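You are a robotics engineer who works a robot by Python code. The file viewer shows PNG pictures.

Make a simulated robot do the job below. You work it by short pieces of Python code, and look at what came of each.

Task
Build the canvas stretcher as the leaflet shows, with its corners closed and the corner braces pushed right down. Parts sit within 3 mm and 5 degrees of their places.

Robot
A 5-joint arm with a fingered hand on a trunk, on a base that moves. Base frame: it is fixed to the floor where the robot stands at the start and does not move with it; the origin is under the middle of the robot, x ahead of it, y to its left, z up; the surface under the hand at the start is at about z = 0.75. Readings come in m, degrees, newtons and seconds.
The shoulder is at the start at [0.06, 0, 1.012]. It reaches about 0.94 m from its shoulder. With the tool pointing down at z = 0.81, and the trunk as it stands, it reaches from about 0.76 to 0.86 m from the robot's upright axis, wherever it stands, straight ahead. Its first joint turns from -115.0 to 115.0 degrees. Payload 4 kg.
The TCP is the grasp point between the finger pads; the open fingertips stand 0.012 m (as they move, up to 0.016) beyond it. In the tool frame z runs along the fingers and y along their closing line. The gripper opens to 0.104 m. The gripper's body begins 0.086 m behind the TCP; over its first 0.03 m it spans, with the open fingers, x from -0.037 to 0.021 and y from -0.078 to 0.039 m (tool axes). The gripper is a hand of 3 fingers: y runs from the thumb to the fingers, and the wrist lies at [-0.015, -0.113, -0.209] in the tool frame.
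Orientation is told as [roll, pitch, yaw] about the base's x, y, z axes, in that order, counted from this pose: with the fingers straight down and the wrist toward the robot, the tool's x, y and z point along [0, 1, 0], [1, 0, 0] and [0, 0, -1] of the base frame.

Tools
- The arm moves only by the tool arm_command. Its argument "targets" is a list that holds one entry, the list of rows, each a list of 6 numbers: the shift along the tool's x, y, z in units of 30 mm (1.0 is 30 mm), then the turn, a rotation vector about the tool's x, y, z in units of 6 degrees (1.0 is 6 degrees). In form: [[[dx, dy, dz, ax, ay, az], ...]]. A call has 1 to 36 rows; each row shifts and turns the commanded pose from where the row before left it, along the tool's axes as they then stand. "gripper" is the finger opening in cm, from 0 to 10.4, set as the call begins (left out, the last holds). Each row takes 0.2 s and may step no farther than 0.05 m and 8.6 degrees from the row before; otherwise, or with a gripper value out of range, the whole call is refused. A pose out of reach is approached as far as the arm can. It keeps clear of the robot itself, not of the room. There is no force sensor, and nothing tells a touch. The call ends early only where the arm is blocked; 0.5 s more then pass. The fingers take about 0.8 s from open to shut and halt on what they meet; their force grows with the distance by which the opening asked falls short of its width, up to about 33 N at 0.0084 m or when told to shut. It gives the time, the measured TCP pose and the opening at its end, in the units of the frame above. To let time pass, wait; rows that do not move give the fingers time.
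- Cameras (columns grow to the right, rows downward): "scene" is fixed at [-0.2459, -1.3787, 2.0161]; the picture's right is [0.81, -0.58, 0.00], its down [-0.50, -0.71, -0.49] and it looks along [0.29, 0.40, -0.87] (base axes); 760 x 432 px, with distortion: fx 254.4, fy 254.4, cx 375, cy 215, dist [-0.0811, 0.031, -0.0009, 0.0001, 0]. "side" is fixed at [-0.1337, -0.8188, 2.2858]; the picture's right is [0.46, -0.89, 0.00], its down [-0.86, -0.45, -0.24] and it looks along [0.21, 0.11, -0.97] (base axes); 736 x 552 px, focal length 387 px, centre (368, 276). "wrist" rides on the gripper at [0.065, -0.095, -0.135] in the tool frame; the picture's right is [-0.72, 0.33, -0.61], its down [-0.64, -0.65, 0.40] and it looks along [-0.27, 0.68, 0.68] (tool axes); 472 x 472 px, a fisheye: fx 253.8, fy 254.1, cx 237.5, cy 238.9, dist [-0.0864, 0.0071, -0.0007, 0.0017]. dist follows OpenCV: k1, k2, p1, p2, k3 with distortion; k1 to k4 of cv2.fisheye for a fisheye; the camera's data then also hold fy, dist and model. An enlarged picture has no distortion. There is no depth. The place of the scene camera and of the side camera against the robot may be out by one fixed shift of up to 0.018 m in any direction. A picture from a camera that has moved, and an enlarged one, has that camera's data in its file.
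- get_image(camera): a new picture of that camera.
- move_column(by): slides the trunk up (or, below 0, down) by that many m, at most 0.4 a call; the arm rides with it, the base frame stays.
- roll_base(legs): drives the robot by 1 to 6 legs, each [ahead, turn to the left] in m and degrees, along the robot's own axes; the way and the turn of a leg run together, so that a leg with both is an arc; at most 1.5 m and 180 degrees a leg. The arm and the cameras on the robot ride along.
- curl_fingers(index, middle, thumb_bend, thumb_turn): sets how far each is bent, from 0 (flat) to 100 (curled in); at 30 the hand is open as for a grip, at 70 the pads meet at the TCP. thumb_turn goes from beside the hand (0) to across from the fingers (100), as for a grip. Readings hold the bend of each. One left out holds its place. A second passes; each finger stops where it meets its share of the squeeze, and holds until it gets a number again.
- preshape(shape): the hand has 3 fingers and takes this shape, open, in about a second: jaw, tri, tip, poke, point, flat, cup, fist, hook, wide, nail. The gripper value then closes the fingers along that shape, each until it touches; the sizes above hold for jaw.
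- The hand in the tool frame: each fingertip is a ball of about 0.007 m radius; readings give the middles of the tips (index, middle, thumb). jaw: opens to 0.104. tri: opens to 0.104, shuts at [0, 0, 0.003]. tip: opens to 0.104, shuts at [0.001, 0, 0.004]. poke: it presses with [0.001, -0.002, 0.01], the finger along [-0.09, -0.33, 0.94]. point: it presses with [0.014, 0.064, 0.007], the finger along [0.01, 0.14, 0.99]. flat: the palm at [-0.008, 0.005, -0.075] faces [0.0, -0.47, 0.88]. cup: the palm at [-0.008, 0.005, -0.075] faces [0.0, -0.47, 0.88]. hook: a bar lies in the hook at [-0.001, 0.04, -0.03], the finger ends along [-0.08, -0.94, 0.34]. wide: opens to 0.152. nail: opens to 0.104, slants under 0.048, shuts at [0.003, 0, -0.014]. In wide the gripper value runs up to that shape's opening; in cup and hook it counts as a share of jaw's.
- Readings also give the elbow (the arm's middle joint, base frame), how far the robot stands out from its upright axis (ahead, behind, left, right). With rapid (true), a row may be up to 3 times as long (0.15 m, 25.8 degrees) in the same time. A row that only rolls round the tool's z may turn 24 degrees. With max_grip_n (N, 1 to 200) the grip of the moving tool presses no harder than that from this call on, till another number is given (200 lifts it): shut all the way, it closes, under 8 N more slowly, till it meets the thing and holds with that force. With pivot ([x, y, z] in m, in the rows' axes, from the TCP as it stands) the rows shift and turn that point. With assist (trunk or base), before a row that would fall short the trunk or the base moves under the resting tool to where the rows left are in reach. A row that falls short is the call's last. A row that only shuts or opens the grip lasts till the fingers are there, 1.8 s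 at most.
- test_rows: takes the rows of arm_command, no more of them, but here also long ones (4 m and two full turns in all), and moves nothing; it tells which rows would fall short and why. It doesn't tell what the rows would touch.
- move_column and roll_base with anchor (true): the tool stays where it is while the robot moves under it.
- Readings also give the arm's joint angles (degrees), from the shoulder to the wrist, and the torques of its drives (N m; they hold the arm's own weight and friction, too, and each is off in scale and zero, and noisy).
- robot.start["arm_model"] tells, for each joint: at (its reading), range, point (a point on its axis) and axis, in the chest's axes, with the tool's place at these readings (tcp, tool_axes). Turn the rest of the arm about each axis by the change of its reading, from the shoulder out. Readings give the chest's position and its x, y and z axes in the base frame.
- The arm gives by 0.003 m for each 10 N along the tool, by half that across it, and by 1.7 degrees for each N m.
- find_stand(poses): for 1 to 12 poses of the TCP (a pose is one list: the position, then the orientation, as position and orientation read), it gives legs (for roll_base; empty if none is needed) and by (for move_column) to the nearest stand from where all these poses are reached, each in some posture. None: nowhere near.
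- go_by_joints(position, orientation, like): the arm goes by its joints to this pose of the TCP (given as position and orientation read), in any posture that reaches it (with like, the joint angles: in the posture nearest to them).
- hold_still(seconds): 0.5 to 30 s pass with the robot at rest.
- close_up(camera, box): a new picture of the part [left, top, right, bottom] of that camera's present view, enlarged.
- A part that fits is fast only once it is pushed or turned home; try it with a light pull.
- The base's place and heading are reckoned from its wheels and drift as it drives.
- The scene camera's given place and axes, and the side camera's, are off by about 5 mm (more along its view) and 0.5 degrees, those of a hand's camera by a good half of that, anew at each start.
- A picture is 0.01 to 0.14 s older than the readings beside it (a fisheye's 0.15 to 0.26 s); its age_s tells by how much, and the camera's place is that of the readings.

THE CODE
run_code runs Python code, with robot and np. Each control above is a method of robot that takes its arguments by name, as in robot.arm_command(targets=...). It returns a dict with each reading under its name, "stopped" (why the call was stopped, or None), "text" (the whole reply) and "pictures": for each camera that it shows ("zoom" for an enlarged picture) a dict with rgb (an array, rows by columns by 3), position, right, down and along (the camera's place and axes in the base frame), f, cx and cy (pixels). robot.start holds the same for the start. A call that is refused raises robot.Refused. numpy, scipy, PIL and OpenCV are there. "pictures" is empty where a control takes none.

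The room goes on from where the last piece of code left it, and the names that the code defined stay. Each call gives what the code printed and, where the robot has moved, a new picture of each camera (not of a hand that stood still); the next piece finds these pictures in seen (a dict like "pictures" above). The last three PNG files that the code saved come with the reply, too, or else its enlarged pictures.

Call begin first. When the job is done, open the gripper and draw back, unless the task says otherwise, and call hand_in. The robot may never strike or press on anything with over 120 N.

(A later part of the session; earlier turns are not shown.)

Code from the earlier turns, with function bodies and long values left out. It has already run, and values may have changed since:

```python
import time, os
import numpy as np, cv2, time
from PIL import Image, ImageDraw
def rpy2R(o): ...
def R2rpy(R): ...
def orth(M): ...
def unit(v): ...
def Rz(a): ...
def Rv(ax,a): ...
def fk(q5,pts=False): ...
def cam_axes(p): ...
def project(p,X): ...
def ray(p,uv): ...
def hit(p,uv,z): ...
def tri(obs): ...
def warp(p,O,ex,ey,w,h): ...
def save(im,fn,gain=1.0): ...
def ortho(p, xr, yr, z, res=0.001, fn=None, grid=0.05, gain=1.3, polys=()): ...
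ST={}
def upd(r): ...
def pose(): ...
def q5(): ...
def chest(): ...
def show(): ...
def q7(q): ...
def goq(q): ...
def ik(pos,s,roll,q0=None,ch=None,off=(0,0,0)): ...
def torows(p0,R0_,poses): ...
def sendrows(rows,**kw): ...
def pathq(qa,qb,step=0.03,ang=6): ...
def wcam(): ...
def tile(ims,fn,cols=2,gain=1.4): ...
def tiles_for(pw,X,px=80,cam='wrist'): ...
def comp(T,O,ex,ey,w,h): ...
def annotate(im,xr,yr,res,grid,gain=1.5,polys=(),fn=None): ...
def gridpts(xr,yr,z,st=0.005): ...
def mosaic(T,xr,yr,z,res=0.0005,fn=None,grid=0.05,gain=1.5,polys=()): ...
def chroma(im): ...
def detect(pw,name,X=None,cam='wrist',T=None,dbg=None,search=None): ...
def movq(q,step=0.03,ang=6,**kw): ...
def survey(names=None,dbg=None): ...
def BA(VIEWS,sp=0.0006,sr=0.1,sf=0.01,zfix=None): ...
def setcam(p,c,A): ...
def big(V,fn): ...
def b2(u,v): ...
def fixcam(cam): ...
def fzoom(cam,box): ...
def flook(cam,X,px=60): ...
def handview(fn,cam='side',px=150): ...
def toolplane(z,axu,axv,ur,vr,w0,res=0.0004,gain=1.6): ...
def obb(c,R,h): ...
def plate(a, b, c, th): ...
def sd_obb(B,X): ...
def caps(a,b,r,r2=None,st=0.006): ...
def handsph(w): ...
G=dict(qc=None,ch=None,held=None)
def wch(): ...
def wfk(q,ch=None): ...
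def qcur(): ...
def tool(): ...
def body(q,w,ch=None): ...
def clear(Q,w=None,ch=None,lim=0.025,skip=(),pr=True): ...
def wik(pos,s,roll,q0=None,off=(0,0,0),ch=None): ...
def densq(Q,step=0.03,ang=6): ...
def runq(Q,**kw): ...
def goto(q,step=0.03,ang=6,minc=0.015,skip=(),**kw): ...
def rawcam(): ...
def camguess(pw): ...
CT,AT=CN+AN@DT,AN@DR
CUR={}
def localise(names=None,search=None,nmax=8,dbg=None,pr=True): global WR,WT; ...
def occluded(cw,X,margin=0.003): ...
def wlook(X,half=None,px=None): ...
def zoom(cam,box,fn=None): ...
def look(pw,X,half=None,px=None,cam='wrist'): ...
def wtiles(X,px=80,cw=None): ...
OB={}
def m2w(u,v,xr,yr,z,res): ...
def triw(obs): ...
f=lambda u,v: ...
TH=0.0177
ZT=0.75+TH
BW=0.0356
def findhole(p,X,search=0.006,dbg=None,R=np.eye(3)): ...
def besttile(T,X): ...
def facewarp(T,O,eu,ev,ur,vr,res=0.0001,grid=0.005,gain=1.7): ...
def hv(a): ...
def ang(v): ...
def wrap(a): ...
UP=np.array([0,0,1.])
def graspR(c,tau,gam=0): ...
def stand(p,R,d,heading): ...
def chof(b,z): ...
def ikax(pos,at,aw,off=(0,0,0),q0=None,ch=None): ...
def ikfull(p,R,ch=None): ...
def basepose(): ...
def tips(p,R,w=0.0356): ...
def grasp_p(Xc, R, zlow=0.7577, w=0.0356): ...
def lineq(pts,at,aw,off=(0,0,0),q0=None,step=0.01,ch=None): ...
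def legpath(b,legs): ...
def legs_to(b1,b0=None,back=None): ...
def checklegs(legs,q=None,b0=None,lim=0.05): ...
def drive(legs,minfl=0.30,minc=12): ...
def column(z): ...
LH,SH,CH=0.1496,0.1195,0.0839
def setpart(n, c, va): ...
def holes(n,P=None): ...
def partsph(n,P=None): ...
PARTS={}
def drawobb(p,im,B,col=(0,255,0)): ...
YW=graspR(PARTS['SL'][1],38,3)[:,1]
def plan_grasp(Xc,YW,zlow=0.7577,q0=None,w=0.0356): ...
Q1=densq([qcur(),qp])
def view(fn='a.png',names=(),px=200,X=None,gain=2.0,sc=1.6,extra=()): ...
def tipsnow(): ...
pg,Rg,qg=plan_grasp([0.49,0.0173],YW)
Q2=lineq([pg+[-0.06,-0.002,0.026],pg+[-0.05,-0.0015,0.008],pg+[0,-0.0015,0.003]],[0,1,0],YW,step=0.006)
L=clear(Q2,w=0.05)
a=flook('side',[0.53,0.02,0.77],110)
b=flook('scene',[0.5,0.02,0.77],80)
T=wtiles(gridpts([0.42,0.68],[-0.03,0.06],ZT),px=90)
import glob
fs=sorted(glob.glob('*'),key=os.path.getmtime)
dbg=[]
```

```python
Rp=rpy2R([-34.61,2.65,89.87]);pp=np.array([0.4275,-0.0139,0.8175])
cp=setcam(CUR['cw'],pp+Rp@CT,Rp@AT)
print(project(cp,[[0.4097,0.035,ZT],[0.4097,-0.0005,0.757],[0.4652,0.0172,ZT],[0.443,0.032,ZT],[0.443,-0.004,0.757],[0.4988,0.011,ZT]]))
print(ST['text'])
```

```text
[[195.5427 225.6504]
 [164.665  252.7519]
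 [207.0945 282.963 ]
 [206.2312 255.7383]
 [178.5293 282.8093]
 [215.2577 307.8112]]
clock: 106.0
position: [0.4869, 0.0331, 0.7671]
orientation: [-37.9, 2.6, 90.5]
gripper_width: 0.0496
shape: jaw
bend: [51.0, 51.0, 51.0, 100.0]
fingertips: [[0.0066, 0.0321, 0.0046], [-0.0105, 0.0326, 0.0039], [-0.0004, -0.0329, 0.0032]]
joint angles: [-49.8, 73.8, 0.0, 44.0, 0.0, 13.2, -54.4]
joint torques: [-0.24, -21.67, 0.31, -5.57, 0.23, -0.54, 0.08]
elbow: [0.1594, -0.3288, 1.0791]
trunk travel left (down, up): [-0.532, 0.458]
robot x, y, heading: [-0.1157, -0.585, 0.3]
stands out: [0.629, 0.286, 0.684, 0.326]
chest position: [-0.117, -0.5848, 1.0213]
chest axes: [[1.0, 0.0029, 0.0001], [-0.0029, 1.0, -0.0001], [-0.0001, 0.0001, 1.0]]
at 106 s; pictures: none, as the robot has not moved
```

```python
fs=sorted(glob.glob('pics/*'),key=os.path.getmtime);print([f for f in fs if 'zoom' not in f][-24:])
print(np.array([np.r_[wfk(q)[0],q] for q in Q1]))
```

```text
['pics/421_side.png', 'pics/274_scene.json', 'pics/304_side.json', 'pics/000_side.json', 'pics/273_side.png', 'pics/410_side.png', 'pics/321_wrist.json', 'pics/414_wrist.png', 'pics/216_wrist.json', 'pics/304_side.png', 'pics/304_wrist.json', 'pics/335_scene.png', 'pics/335_wrist.json', 'pics/215_side.png', 'pics/011_wrist.png', 'pics/076_wrist.json', 'pics/288_wrist.png', 'pics/215_scene.json', 'pics/399_wrist.json', 'pics/282_side.png', 'pics/429_scene.json', 'pics/001_scene.json', 'pics/011_wrist.json', 'pics/000_side.png']
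[[  0.2993  -0.2113   0.9383 -46.7     13.4    115.2     14.5    -20.1   ]
 [  0.3169  -0.1891   0.9323 -47.1948  17.6862 110.6028  13.8467 -23.2286]
 [  0.3336  -0.167    0.9246 -47.6895  21.9723 106.0055  13.1933 -26.3572]
 [  0.3493  -0.1453   0.9155 -48.1843  26.2585 101.4083  12.54   -29.4859]
 [  0.3641  -0.1239   0.9049 -48.679   30.5446  96.811   11.8867 -32.6145]
 [  0.3777  -0.1032   0.8929 -49.1738  34.8308  92.2138  11.2334 -35.7431]
 [  0.3902  -0.083    0.8796 -49.6686  39.1169  87.6166  10.58   -38.8717]
 [  0.4016  -0.0636   0.8651 -50.1633  43.4031  83.0193   9.9267 -42.0004]
 [  0.4116  -0.0451   0.8495 -50.6581  47.6893  78.4221   9.2734 -45.129 ]
 [  0.4204  -0.0275   0.833  -51.1528  51.9754  73.8248   8.62   -48.2576]
 [  0.4278  -0.011    0.8156 -51.6476  56.2616  69.2276   7.9667 -51.3862]]
at 106 s; pictures: none, as the robot has not moved
```

```python
fs=sorted(glob.glob('pics/*_side.png'));print(fs[-5:]);fw=sorted(glob.glob('pics/*_wrist.png'));print(fw[-8:])
ims=[cv2.resize(np.array(Image.open(f).convert('RGB'))[100:200,220:320],None,fx=4,fy=4,interpolation=cv2.INTER_CUBIC) for f in fs[-3:]]
tile(ims,'a.png',cols=3,gain=1.8)
im=np.array(Image.open([f for f in fw if f<'pics/423'][-1]).convert('RGB'));im=np.clip(im*2.2,0,255).astype(np.uint8)
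sc=3;cq=dict(cp);cq.update(f=cp['f']*sc,fy=cp['fy']*sc,cx=cp['cx']*sc+1,cy=cp['cy']*sc+1);im=cv2.resize(im,None,fx=sc,fy=sc,interpolation=cv2.INTER_CUBIC)
for n in('SL','L1','orange','green'): drawobb(cq,im,OB[n])
save(im[450:1300,150:1000],'b.png')
```

```text
['pics/386_side.png', 'pics/399_side.png', 'pics/410_side.png', 'pics/421_side.png', 'pics/429_side.png']
['pics/390_wrist.png', 'pics/399_wrist.png', 'pics/401_wrist.png', 'pics/410_wrist.png', 'pics/414_wrist.png', 'pics/421_wrist.png', 'pics/424_wrist.png', 'pics/429_wrist.png']
at 106 s; pictures: a.png, b.png
```

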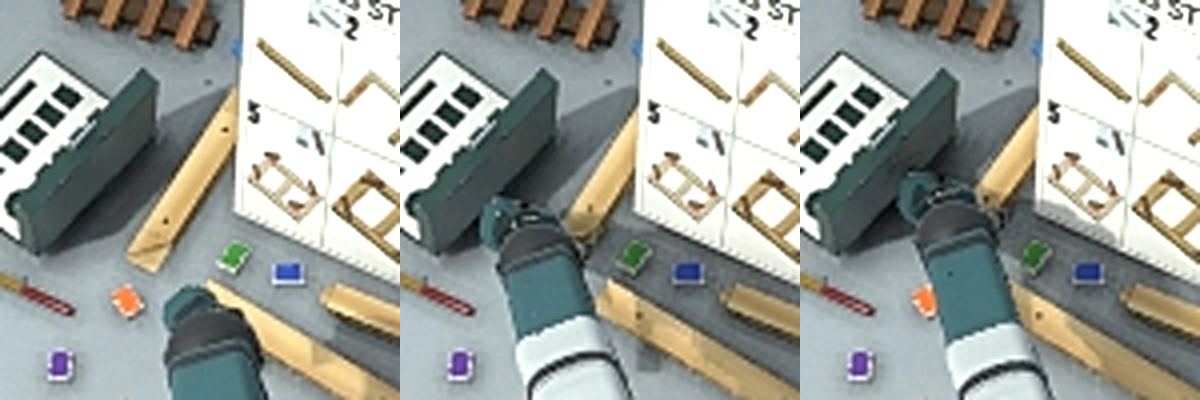

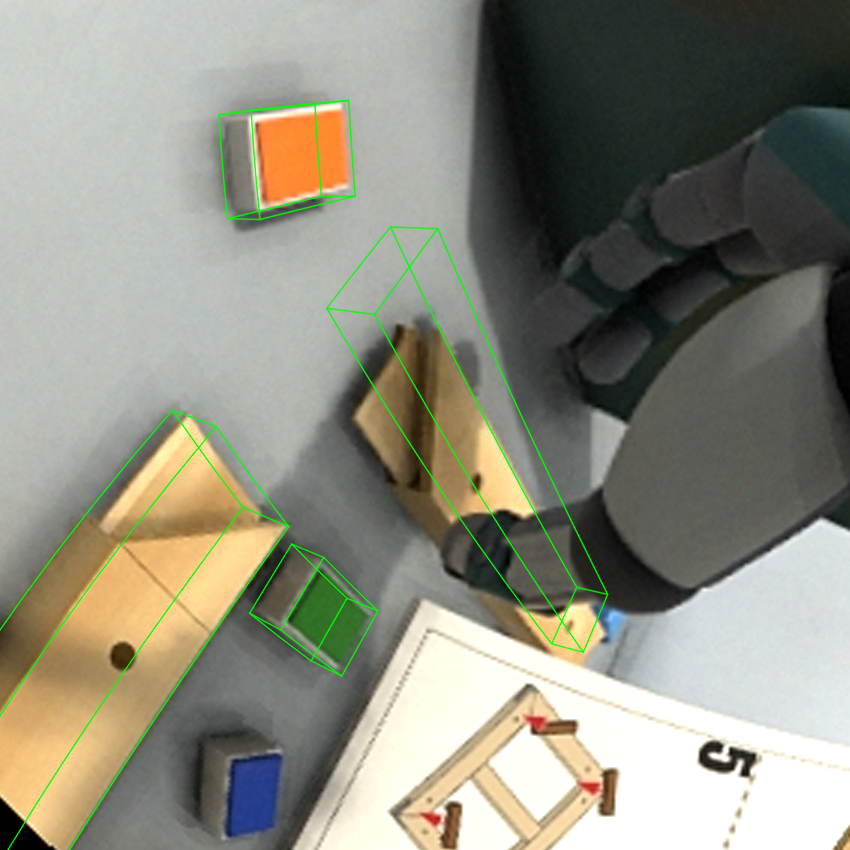

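```python
def measure(n,cams=('wrist',),search=0.006,dbg=None,P=None,update=True,z=None,pr=True):
    H=holes(n,P);out=[]
    for X in H:
        if z is not None: X=np.r_[X[:2],z]
        got=[]
        for c in cams:
            if c=='wrist':
                uv=project(CUR['cw'],X)[0]
                if np.hypot(uv[0]-237,uv[1]-238)>235 or not(5<uv[0]<466 and 5<uv[1]<466): continue
                p=wlook(X,px=max(55,2.4*(search+0.006)/np.linalg.norm(X-CUR['cw']['position'])*254))
            else: p=flook(c,X,50)
            o=findhole(p,X,search,dbg)
            if o['score']>0.6: got.append((c,o['X']))
        if pr: print(n,[(c,x[:2]) for c,x in got])
        out.append(np.mean([x for c,x in got],0) if got else None)
    if all(o is not None for o in out):
        u=unit(out[1]-out[0]);Pn=(np.r_[(out[0]+out[1])[:2]/2,0.75],ang(u)+90)
        Pn=(Pn[0],wrap(Pn[1]))
        if pr: print(n,'centre',Pn[0][:2],'va',round(Pn[1],2),'spacing',round(1000*np.linalg.norm(out[1]-out[0]),2))
        if update: setpart(n,*Pn)
    return out
setpart('SL',[0.563,0.0075],86.84)
measure('SL')
c,va=PARTS['SL'];YW=graspR(va,35,2)[:,1]
pg,Rg,qg=plan_grasp(c-hv(va-90)*0.07,YW)
Q=lineq([pg+[0,0,0.0015]],[0,1,0],YW,step=0.003);clear(Q,w=0.05)
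r=runq(Q);cw=localise();print(tipsnow());measure('SL');view(names=['SL'],px=170)
```

```text
SL [('wrist', array([0.4988, 0.011 ]))]
SL [('wrist', array([0.6274, 0.0039]))]
SL centre [0.5631 0.0074] va 86.8 spacing 128.79
grasp [0.4904 0.0116 0.7654] [-49.1795  74.0148  42.9274  15.8034 -50.4218] True tips z [ 7.7    17.4941 13.6514] tau 34.48104756837996
clear: [(-0.1, 'SL', 'thumb', 0), (2.0, 'table', 'index', 0), (5.2, 'lid', 'middle', 0), (7.0, 'SL', 'index', 3), (7.5, 'SL', 'middle', 3), (7.6, 'table', 'thumb', 3), (12.6, 'table', 'middle', 3), (16.9, 'lid', 'palm', 0), (19.3, 'lid', 'index', 0), (20.3, 'leafbase', 'thumb', 3), (21.5, 'leaflet', 'thumb', 3)]
loc shift mm [-1.2  1.1 -0.4] deg [ 0.03  0.01 -0.03] {'orange': 0.0, 'green': 0.0, 'sb3': 0.01}
tool [0.49   0.0116 0.7667] [-34.72   1.88  87.18] model tilt err [ 0.11 -0.22  0.15]
[[ 0.4888  0.0435  0.7581]
 [ 0.5025  0.0436  0.7684]
 [ 0.4896 -0.0222  0.7651]]
SL [('wrist', array([0.4987, 0.0109]))]
SL [('wrist', array([0.6272, 0.0038]))]
SL centre [0.563  0.0074] va 86.86 spacing 128.74
at 108 s; pictures: scene, wrist, side, a.png
```

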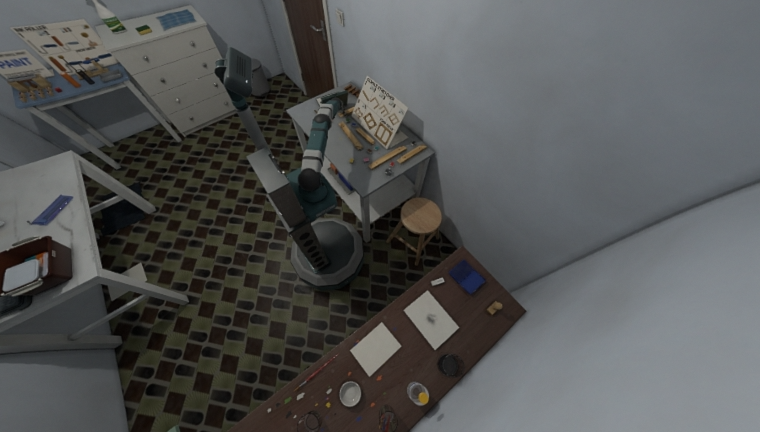

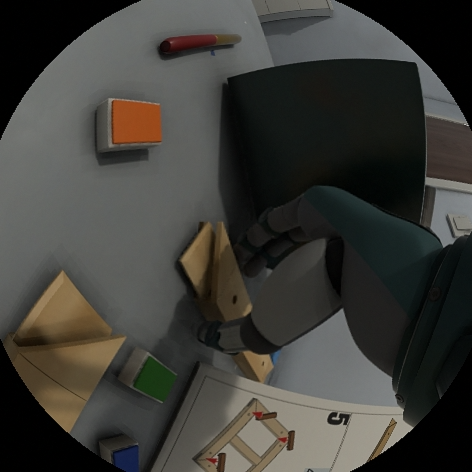

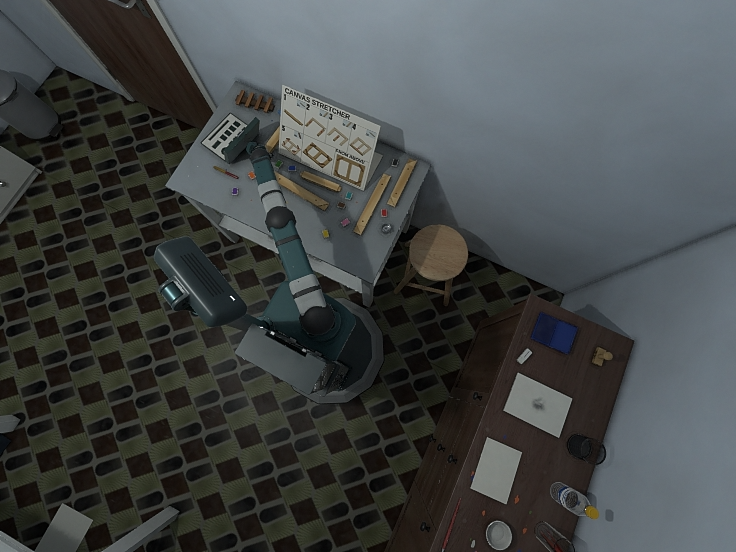

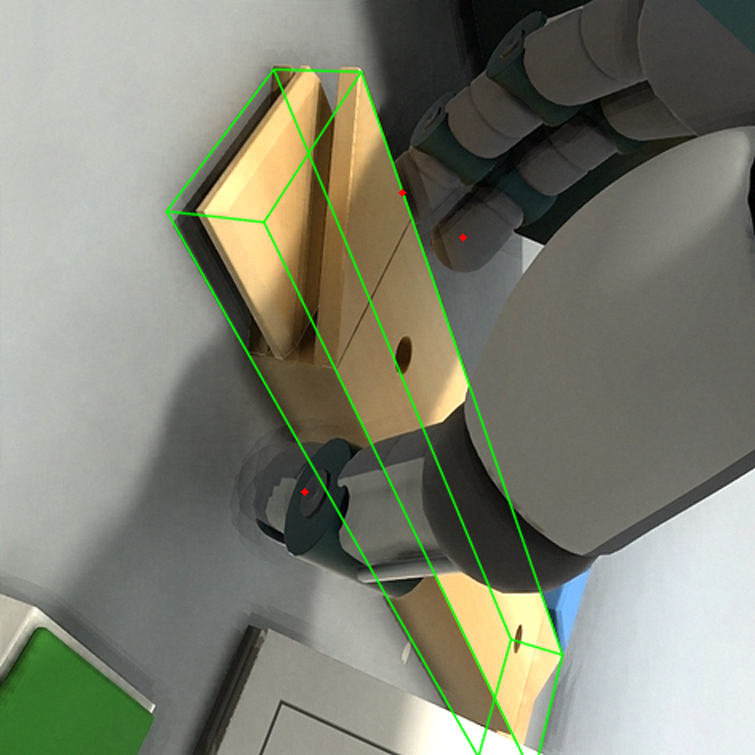

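```python
def grip(g,f=None,rows=1):
    kw=dict(gripper=g)
    if f: kw['max_grip_n']=f
    r=upd(robot.arm_command(targets=[[[0]*6]*rows],**kw));print('grip',ST['gripper_width'],ST['fingertips'],ST['bend']);return r
r=grip(0,12);print(r['text'])
cw=localise();print(tipsnow());measure('SL',update=False);view(names=['SL'],px=170)
```

```text
grip 0.0325 [[0.0063, 0.0218, 0.0037], [-0.0116, 0.0237, 0.0038], [0.0002, -0.0243, 0.0032]] [59.0, 58.0, 57.0, 100.0]
clock: 108.9
position: [0.4903, 0.0257, 0.7668]
orientation: [-34.7, 1.9, 87.5]
gripper_width: 0.0325
shape: jaw
bend: [59.0, 58.0, 57.0, 100.0]
fingertips: [[0.0063, 0.0218, 0.0037], [-0.0116, 0.0237, 0.0038], [0.0002, -0.0243, 0.0032]]
joint angles: [-49.2, 73.9, 0.0, 43.1, 0.0, 15.7, -50.6]
joint torques: [-0.63, -22.93, 0.1, -6.69, 0.22, -0.94, 0.04]
elbow: [0.1632, -0.3347, 1.0759]
joints allow a turn about the tool's z of: [0.0, 0.0]
trunk travel left (down, up): [-0.532, 0.458]
robot x, y, heading: [-0.1157, -0.585, 0.3]
stands out: [0.633, 0.286, 0.671, 0.326]
chest position: [-0.1169, -0.5847, 1.0213]
chest axes: [[1.0, 0.0029, -0.0001], [-0.0029, 1.0, -0.0003], [0.0001, 0.0003, 1.0]]
loc shift mm [ 0.   0.  -0.6] deg [0.02 0.01 0.01] {'orange': 0.0, 'green': 0.0, 'sb3': 0.0}
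tool [0.4902 0.0115 0.7668] [-34.74   1.87  87.18] model tilt err [ 0.13 -0.25  0.15]
[[ 0.4882  0.0332  0.7594]
 [ 0.5031  0.0347  0.7695]
 [ 0.4906 -0.0125  0.7653]]
SL [('wrist', array([0.4992, 0.011 ]))]
SL [('wrist', array([0.6286, 0.0045]))]
SL centre [0.5639 0.0078] va 87.12 spacing 129.61
at 109 s; pictures: scene, wrist, side, a.png
```

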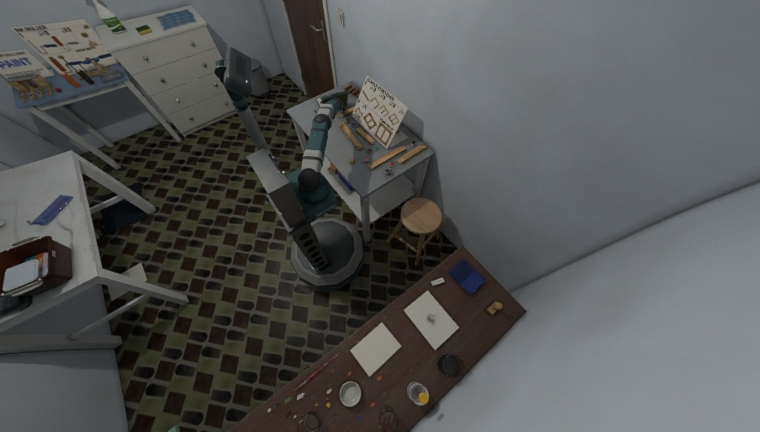

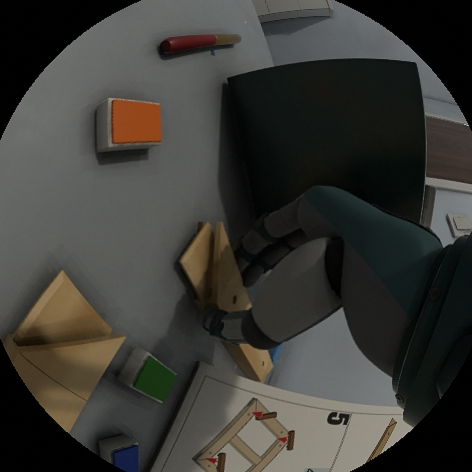

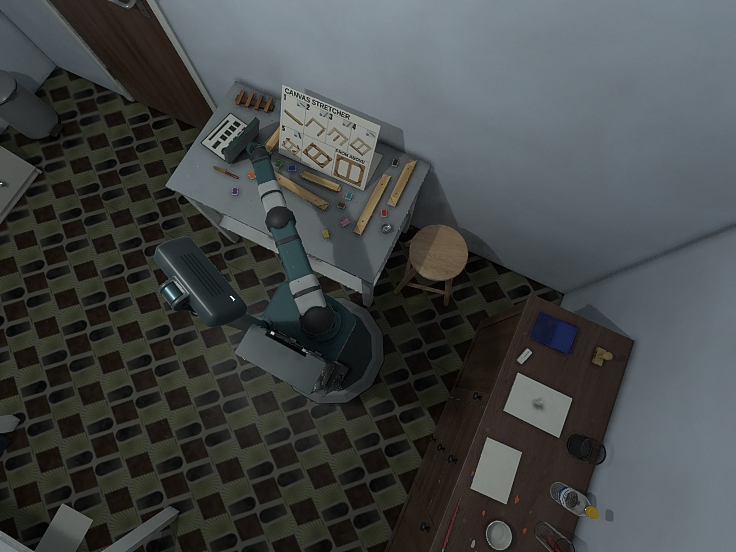

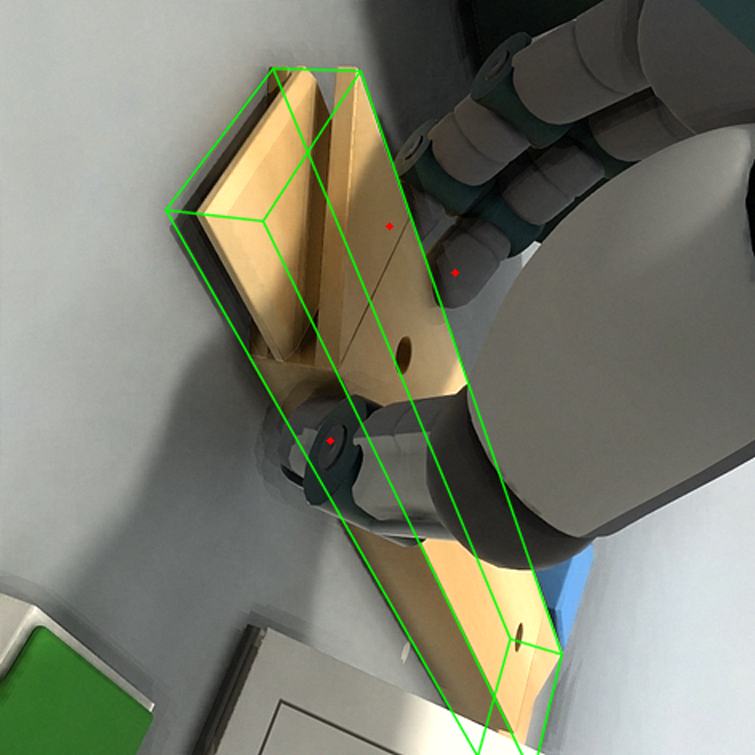

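```python
def hold_frame(n):
    # part pose in the tool frame (model pose of the tool)
    p,R=tool();c,va=PARTS[n];Rp=Rz(va-90)
    G['hp']=R.T@(c-p);G['hR']=R.T@Rp;G['hn']=n
    S=partsph(n);G['held']=np.c_[(S[:,:3]-p)@R,S[:,3]];OB.pop(n,None)
def heldpose(q=None,ch=None):
    p,R=wfk(qcur() if q is None else q,ch);c=p+R@G['hp'];Rp=R@G['hR'];return c,Rp
def heldline(pts,off=(0,0,0),step=0.008,q0=None,ch=None):
    return lineq(pts,G['hR'][:,2],UP,off=G['hp']+G['hR']@np.array(off,float),step=step,q0=q0,ch=ch)
def release_model():
    c,Rp=heldpose();setpart(G['hn'],c,ang(Rp[:,1]));G['held']=None
hold_frame('SL')
c,Rp=heldpose()
Q=heldline([c+[-0.044,0.005,0]],step=0.005);clear(Q)
r=runq(Q);cw=localise();release_model();print(PARTS['SL']);print(tipsnow());measure('SL');view(names=['SL'],px=170)
```

```text
clear: [(-0.0, 'table', 'held', 1), (2.7, 'table', 'index', 0), (7.1, 'table', 'thumb', 0), (11.6, 'leafbase', 'held', 0), (12.7, 'table', 'middle', 0), (15.1, 'orange', 'held', 9), (15.6, 'lid', 'middle', 0), (20.2, 'lid', 'palm', 0)]
loc shift mm [ 1.4 -1.  -0.7] deg [ 0.01 -0.09 -0.01] {'orange': 0.04, 'purple': 0.03, 'green': 0.03, 'sb3': 0.05}
tool [0.4465 0.0131 0.767 ] [-34.64   1.64  89.42] model tilt err [ 0.36 -0.14 -0.11]
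(array([0.5194, 0.0118, 0.75  ]), 89.09113119471874)
[[ 0.4436  0.0347  0.7597]
 [ 0.4578  0.0333  0.7702]
 [ 0.4472 -0.0111  0.7654]]
SL [('wrist', array([0.4546, 0.0123]))]
SL [('wrist', array([0.5832, 0.0084]))]
SL centre [0.5189 0.0104] va 88.29 spacing 128.68
at 112 s; pictures: scene, wrist, side, a.png
```

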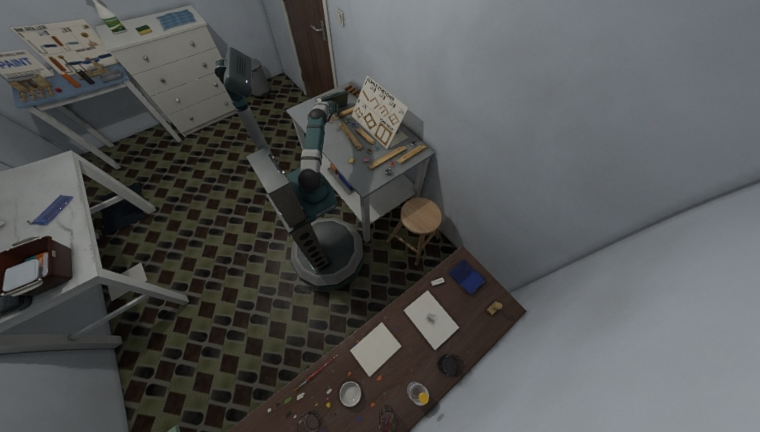

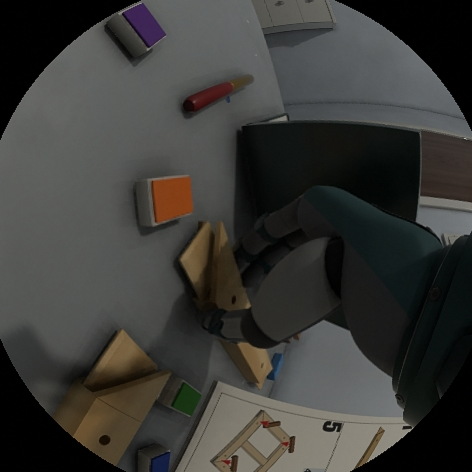

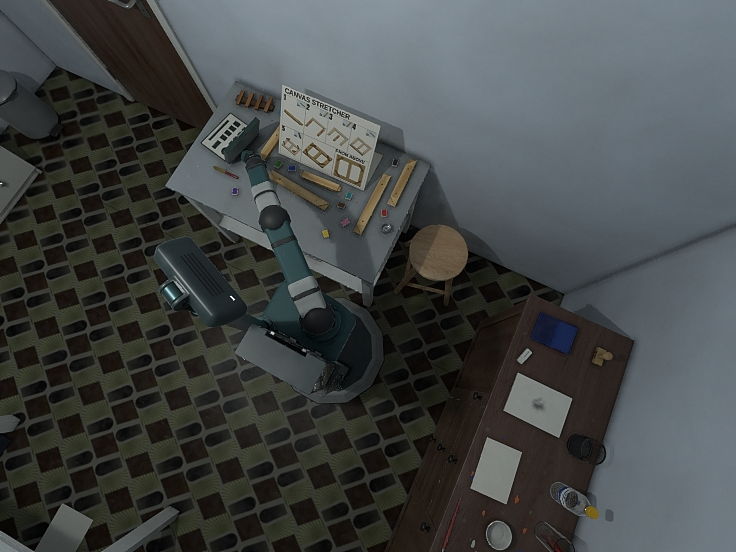

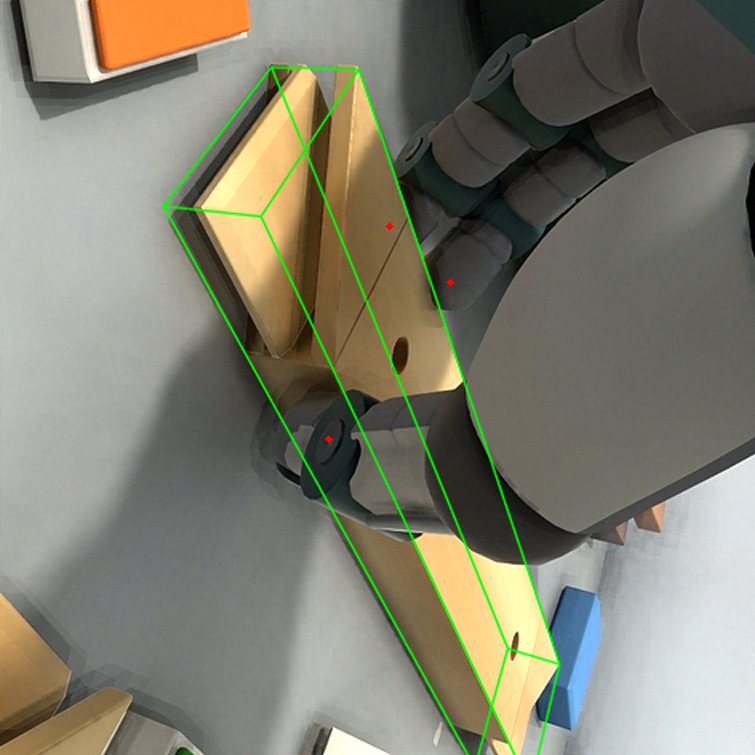

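```python
grip(4.8)
cw=localise(pr=False);measure('SL')
c,va=PARTS['SL'];YW=graspR(va,35,2)[:,1]
pg,Rg,qg=plan_grasp(c-hv(va-90)*0.016,YW,zlow=0.7574)
p0=tool()[0]
Q=lineq([p0+[0.002,0,0.001],pg+[0,0,0.002]],[0,1,0],YW,step=0.005);L=clear(Q,w=0.048);assert L[0][0]>2
r=runq(Q);cw=localise();print(tipsnow());measure('SL');view(names=['SL'],px=170)
```

```text
grip 0.0475 [[0.0059, 0.0321, 0.0041], [-0.0108, 0.0308, 0.0025], [-0.0004, -0.0326, 0.0035]] [51.0, 52.0, 52.0, 100.0]
SL [('wrist', array([0.4545, 0.0119]))]
SL [('wrist', array([0.5829, 0.0085]))]
SL centre [0.5187 0.0102] va 88.45 spacing 128.46
grasp [0.4998 0.0108 0.7653] [-48.803   74.5371  42.8801  13.4981 -53.432 ] True tips z [ 7.4    17.9002 13.5667] tau 37.36894315140379
clear: [(2.6, 'table', 'index', 0), (5.2, 'SL', 'thumb', 1), (6.0, 'SL', 'index', 12), (6.7, 'SL', 'middle', 12), (7.6, 'table', 'thumb', 0), (10.7, 'lid', 'middle', 12), (12.7, 'table', 'middle', 0), (12.8, 'leafbase', 'thumb', 12), (14.3, 'leaflet', 'thumb', 12), (21.7, 'lid', 'palm', 12), (24.1, 'lid', 'index', 12)]
loc shift mm [-1.3 -0.4 -0.8] deg [ 0.   -0.02  0.07] {'orange': 0.0, 'green': 0.0, 'sb3': 0.01}
tool [0.4999 0.0109 0.7678] [-37.21   2.01  88.51] model tilt err [-0.01  0.19 -0.11]
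[[ 0.4984  0.0415  0.7605]
 [ 0.5108  0.0416  0.7713]
 [ 0.5014 -0.0218  0.7664]]
SL [('wrist', array([0.4543, 0.0119]))]
SL []
at 117 s; pictures: scene, wrist, side, a.png
```

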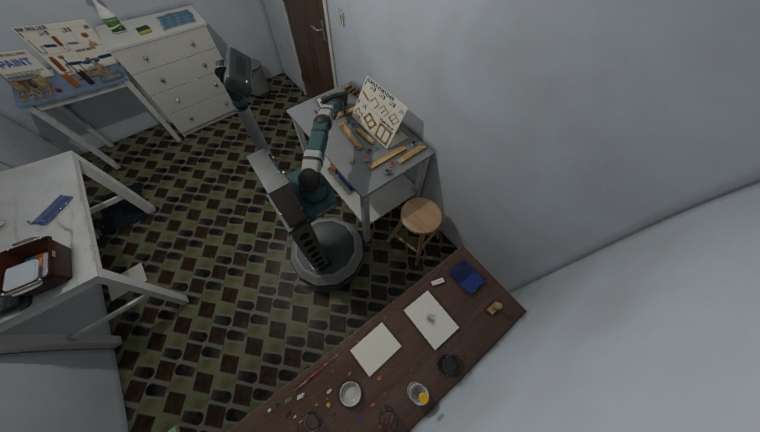

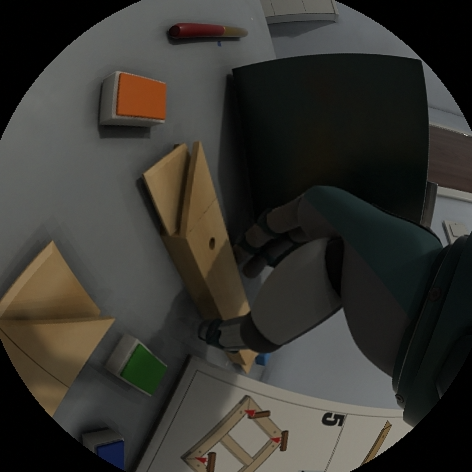

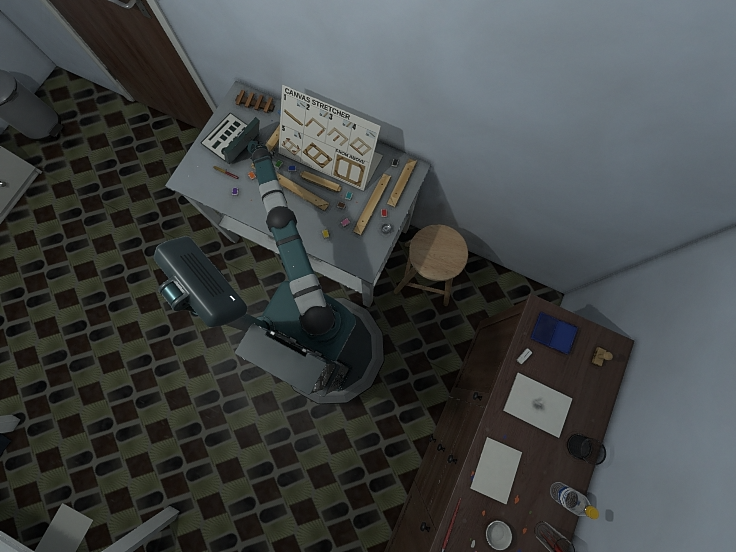

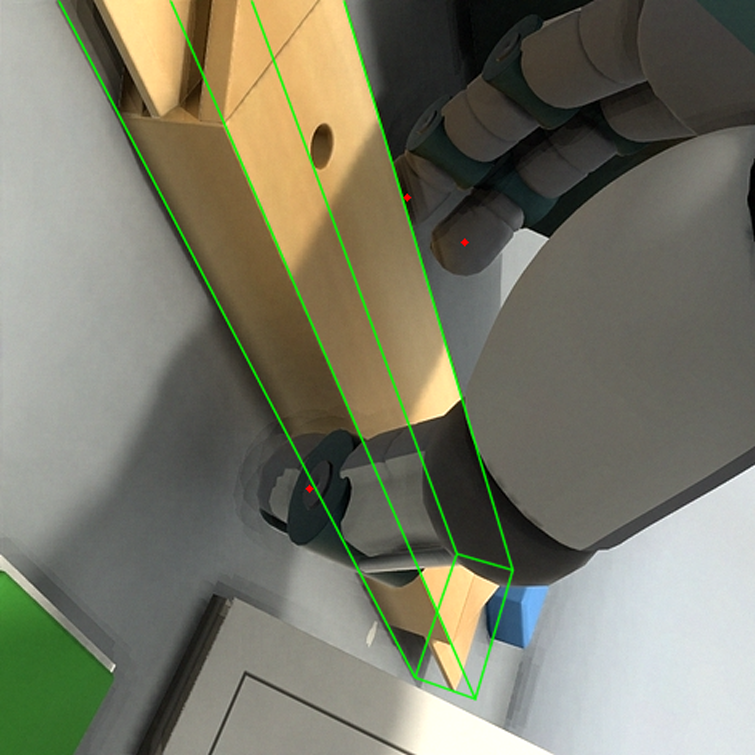

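```python
def nudge(d,at=None,aw=None,step=0.003):
    p,R=tool();at=[0,1,0] if at is None else at;aw=R@unit(at) if aw is None else aw
    return runq(lineq([p+np.array(d,float)],at,aw,step=step))
nudge([0,0.0005,-0.0028]);localise();print(tipsnow())
grip(0,14);localise();print(tipsnow());measure('SL',update=False);view(names=['SL'],px=170)
```

```text
loc shift mm [ 0.3  0.3 -0.8] deg [-0.02 -0.01  0.  ] {'orange': 0.0, 'green': 0.0, 'sb3': 0.0}
tool [0.4996 0.0114 0.7667] [-37.29   1.86  88.49] model tilt err [ 0.12  0.07 -0.13]
[[ 0.4983  0.0414  0.7586]
 [ 0.5105  0.0421  0.7703]
 [ 0.5012 -0.0213  0.7653]]
grip 0.0313 [[0.006, 0.0225, 0.0036], [-0.0103, 0.0222, 0.0036], [0.0005, -0.0233, 0.0026]] [58.0, 59.0, 58.0, 100.0]
loc shift mm [-0.2  0.2 -1.2] deg [ 0.05 -0.01 -0.  ] {'orange': 0.01, 'green': 0.0, 'sb3': 0.02}
tool [0.4991 0.0117 0.7664] [-37.32   1.7   88.46] model tilt err [ 0.29  0.04 -0.15]
[[ 0.4971  0.034   0.7593]
 [ 0.51    0.0337  0.7692]
 [ 0.5008 -0.0123  0.7644]]
SL [('wrist', array([0.4538, 0.0132]))]
SL []
at 120 s; pictures: scene, wrist, side, a.png
```

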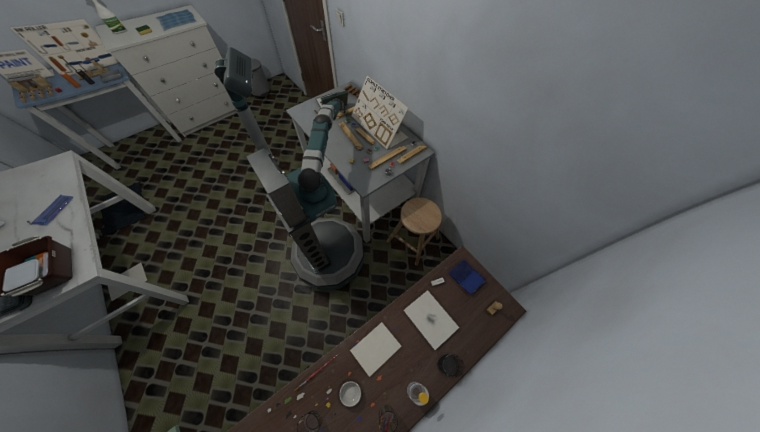

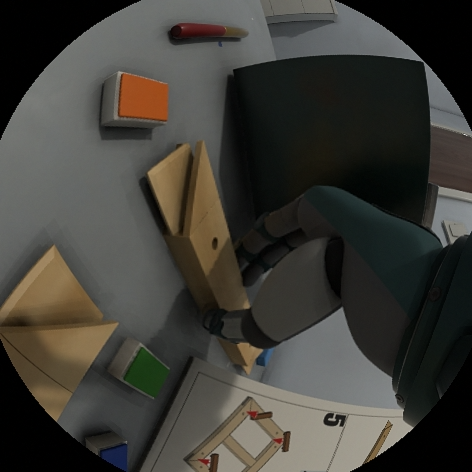

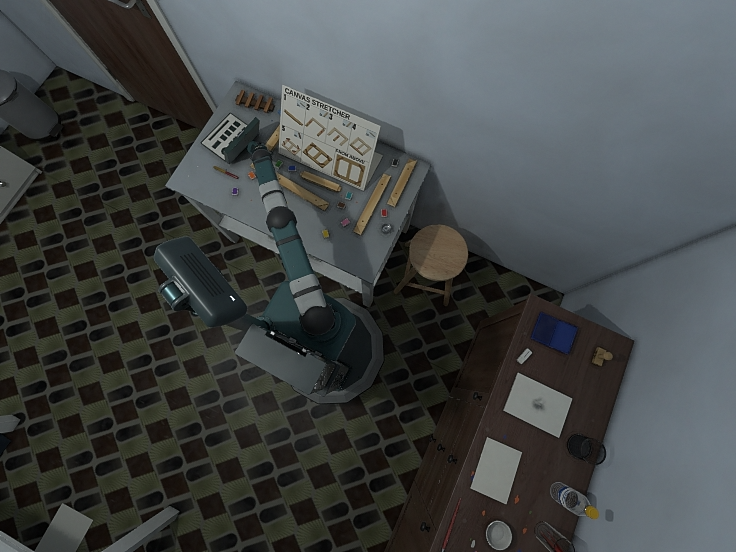

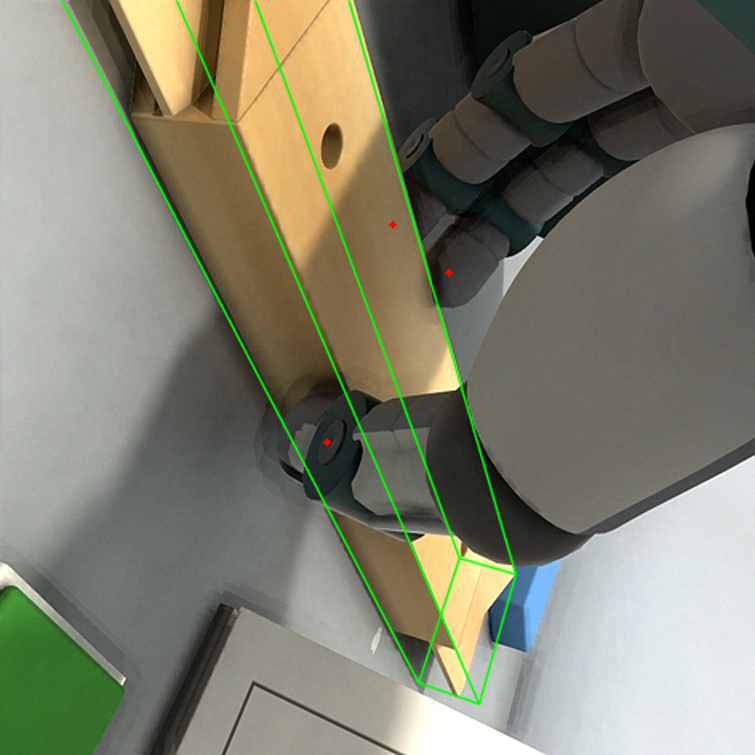

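```python
setpart('SL',[0.5178,0.0103],87.4)
hold_frame('SL');c,Rp=heldpose()
Q=heldline([c+[-0.002,-0.004,0.016],c+[-0.012,-0.009,0.03]],step=0.005);clear(Q[2:])
r=runq(Q);localise()
def heldobb():
    c,Rp=CUR['p']+CUR['R']@G['hp'],CUR['R']@G['hR'];n=G['hn']
    return obb(c+Rp[:,2]*TH/2,Rp,[dict(L=LH,S=SH,C=CH)[n[0]],BW/2 if n[0]!='C' else CW/2,TH/2])
view(px=200,extra=[heldobb()]);print(ST['gripper_width'],ST['fingertips'])
```

```text
clear: [(8.0, 'table', 'held', 0), (10.2, 'table', 'index', 0), (12.8, 'orange', 'held', 1), (13.1, 'lid', 'middle', 2), (14.9, 'table', 'thumb', 0), (15.2, 'leafbase', 'held', 0), (16.7, 'leaflet', 'held', 6), (19.5, 'lid', 'palm', 2), (21.0, 'table', 'middle', 0), (21.9, 'leafbase', 'thumb', 0), (22.7, 'leaflet', 'thumb', 0)]
loc shift mm [ 0.1 -0.6  0. ] deg [-0.02 -0.06  0.  ] {'orange': 0.02, 'green': 0.01, 'blue': 0.02, 'sb3': 0.04}
tool [0.4875 0.0029 0.7944] [-37.11   1.87  88.65] model tilt err [ 0.14  0.24 -0.19]
0.0296 [[0.0059, 0.0233, 0.0043], [-0.0107, 0.0201, 0.0037], [0.0005, -0.0225, 0.0029]]
at 122 s; pictures: scene, wrist, side, a.png
```

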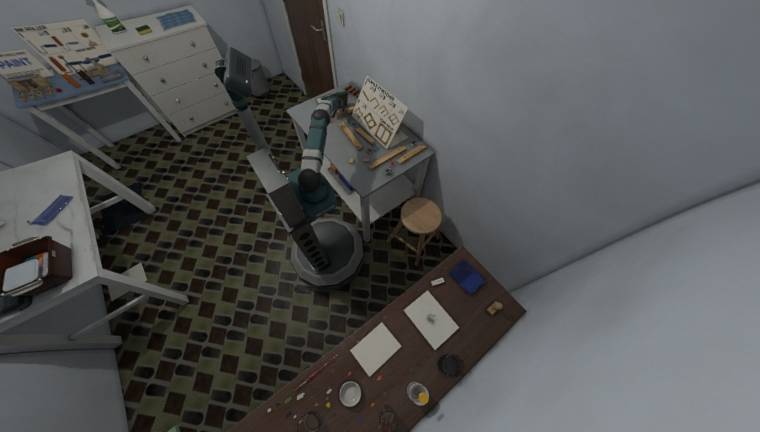

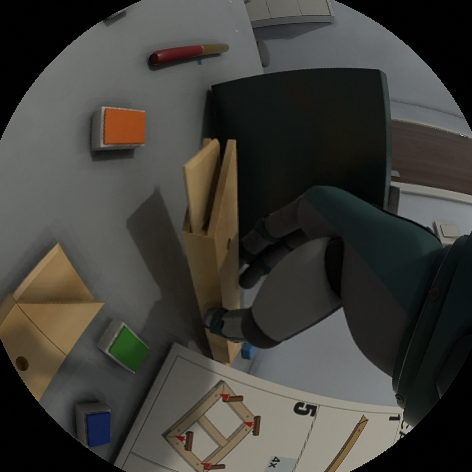

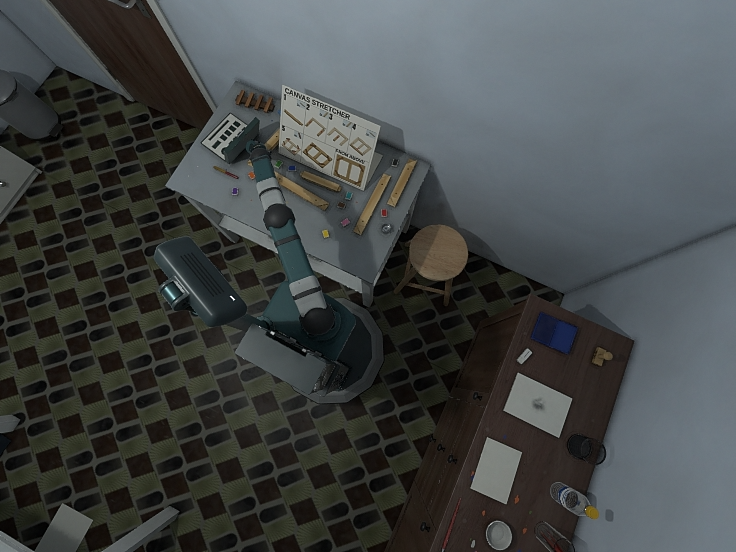

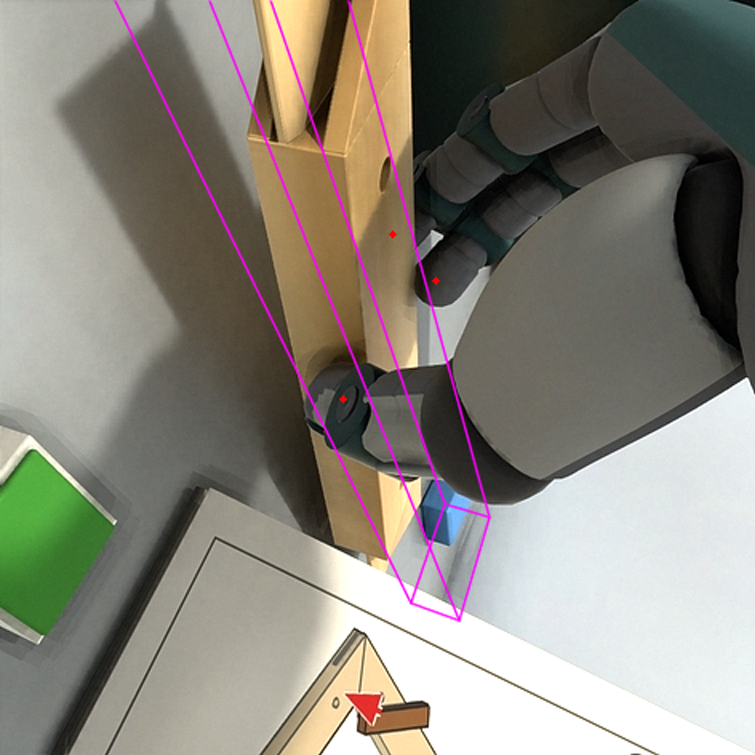

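```python
Qb=Q[::-1].copy();Qb[0]=qcur()
r=runq(Qb);localise();print(ST['fingertips'])
grip(5.0);G['held']=None;setpart('SL',[0.5178,0.009],86)
localise();print(tipsnow());measure('SL',cams=('wrist','side'),search=0.012);view(names=['SL'],px=200)
```

```text
loc shift mm [ 0.7 -0.4 -0.6] deg [ 0.01  0.02 -0.09] {'orange': 0.0, 'green': 0.0, 'sb3': 0.0}
tool [0.5002 0.0109 0.7693] [-37.62   1.57  88.45] model tilt err [ 0.39 -0.24 -0.06]
[[0.0065, 0.0225, 0.0036], [-0.0107, 0.0199, 0.0029], [0.0007, -0.0245, 0.0029]]
grip 0.0508 [[0.0053, 0.0345, 0.0044], [-0.012, 0.032, 0.004], [0.0004, -0.033, 0.0023]] [50.0, 51.0, 51.0, 100.0]
loc shift mm [ 0.1  1.4 -1. ] deg [-0.03  0.03  0.02] {'orange': 0.01, 'green': 0.0, 'sb3': 0.01}
tool [0.5    0.0107 0.7664] [-37.33   1.78  88.43] model tilt err [ 0.21  0.03 -0.12]
[[ 0.4987  0.0445  0.759 ]
 [ 0.5128  0.0425  0.7695]
 [ 0.5001 -0.0224  0.7653]]
SL [('wrist', array([0.4554, 0.0117]))]
SL [('side', array([0.5832, 0.005 ]))]
SL centre [0.5193 0.0083] va 86.97 spacing 127.98
at 127 s; pictures: scene, wrist, side, a.png
```

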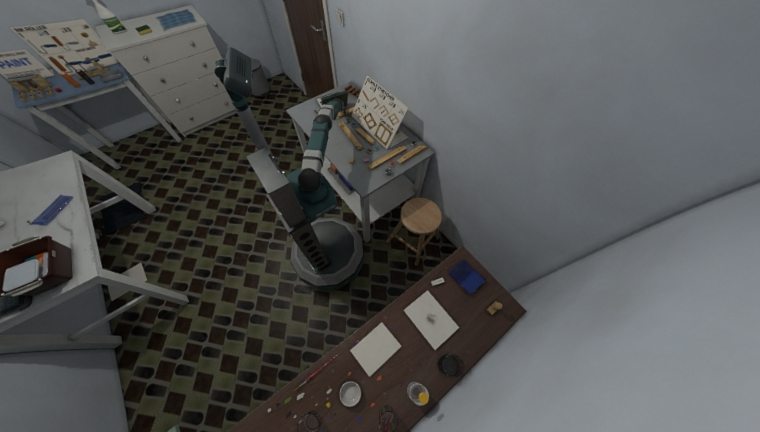

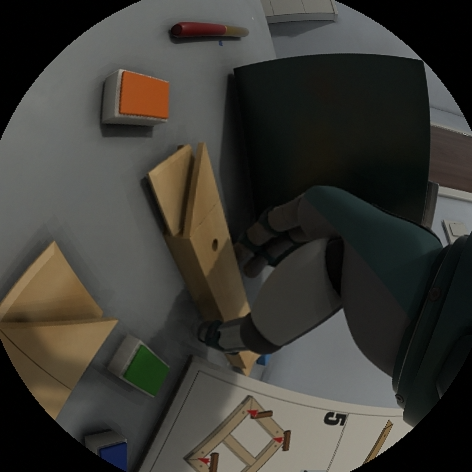

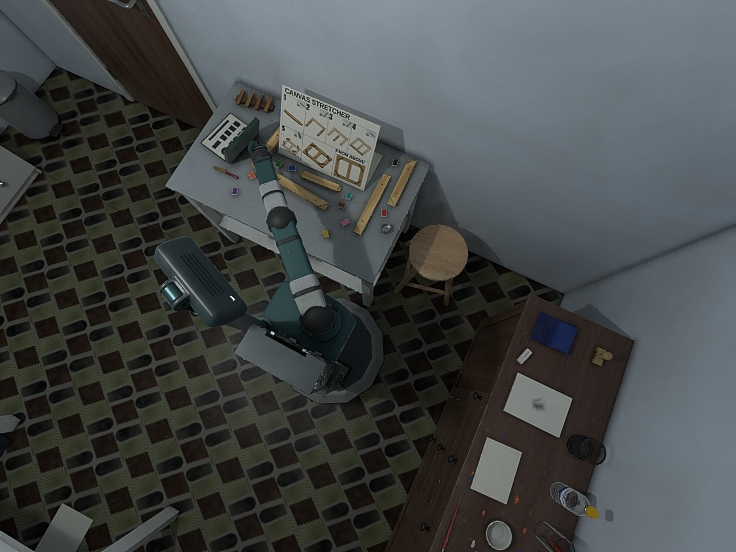

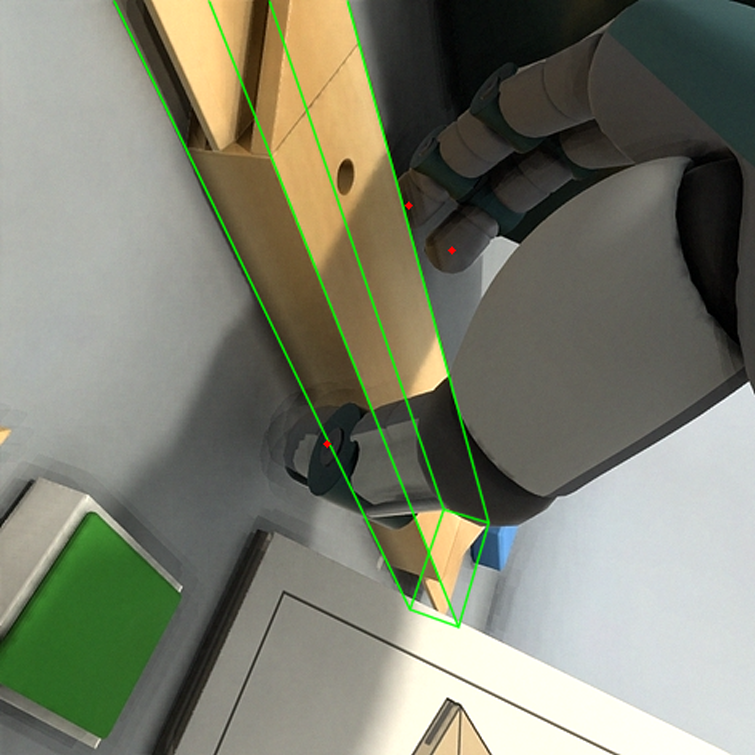

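```python
p0,R=tool();YW=R[:,1]
Q=lineq([p0+[-0.002,-0.001,0.003],p0+[-0.05,-0.001,0.008],p0+[-0.065,-0.002,0.032],p0+[-0.11,-0.06,0.07]],[0,1,0],YW,step=0.008);L=clear(Q[2:],w=0.051);clear(Q[-1:],w=0.104,lim=0.05)
assert L[0][0]>2
r=runq(Q);upd(robot.preshape(shape='tip'));grip(4.8);localise();measure('SL',cams=('wrist','side'));view(names=['SL'],px=260)
```

```text
clear: [(5.1, 'SL', 'index', 6), (5.6, 'table', 'index', 0), (7.9, 'SL', 'thumb', 0), (8.6, 'SL', 'middle', 4), (10.4, 'lid', 'middle', 10), (10.9, 'table', 'thumb', 0), (16.2, 'table', 'middle', 0), (19.3, 'leafbase', 'thumb', 0), (20.4, 'leaflet', 'thumb', 0), (20.7, 'lid', 'palm', 10), (23.5, 'lid', 'index', 10), (24.5, 'green', 'thumb', 1)]
clear: [(43.0, 'lid', 'middle', 0)]
grip 0.0472 [[0.0002, 0.0315, 0.0048], [-0.0097, -0.0032, -0.0484], [0.0002, -0.0316, 0.003]] [51.0, 93.0, 52.0, 100.0]
loc shift mm [ 0.1 -0.7 -0.4] deg [0.06 0.15 0.05] {'sb2': 0.0, 'sr': 0.02, 'purple': 0.02, 'orange': 0.06, 'blue': 0.02, 'green': 0.06, 'sb3': 0.05}
tool [ 0.39   -0.0481  0.8353] [-32.67   1.97  88.68] model tilt err [ 0.03 -0.02  0.08]
SL [('wrist', array([0.4553, 0.0117])), ('side', array([0.4553, 0.0117]))]
SL [('side', array([0.5832, 0.0049]))]
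SL centre [0.5193 0.0083] va 86.96 spacing 128.06
at 135 s; pictures: scene, wrist, side, a.png
```

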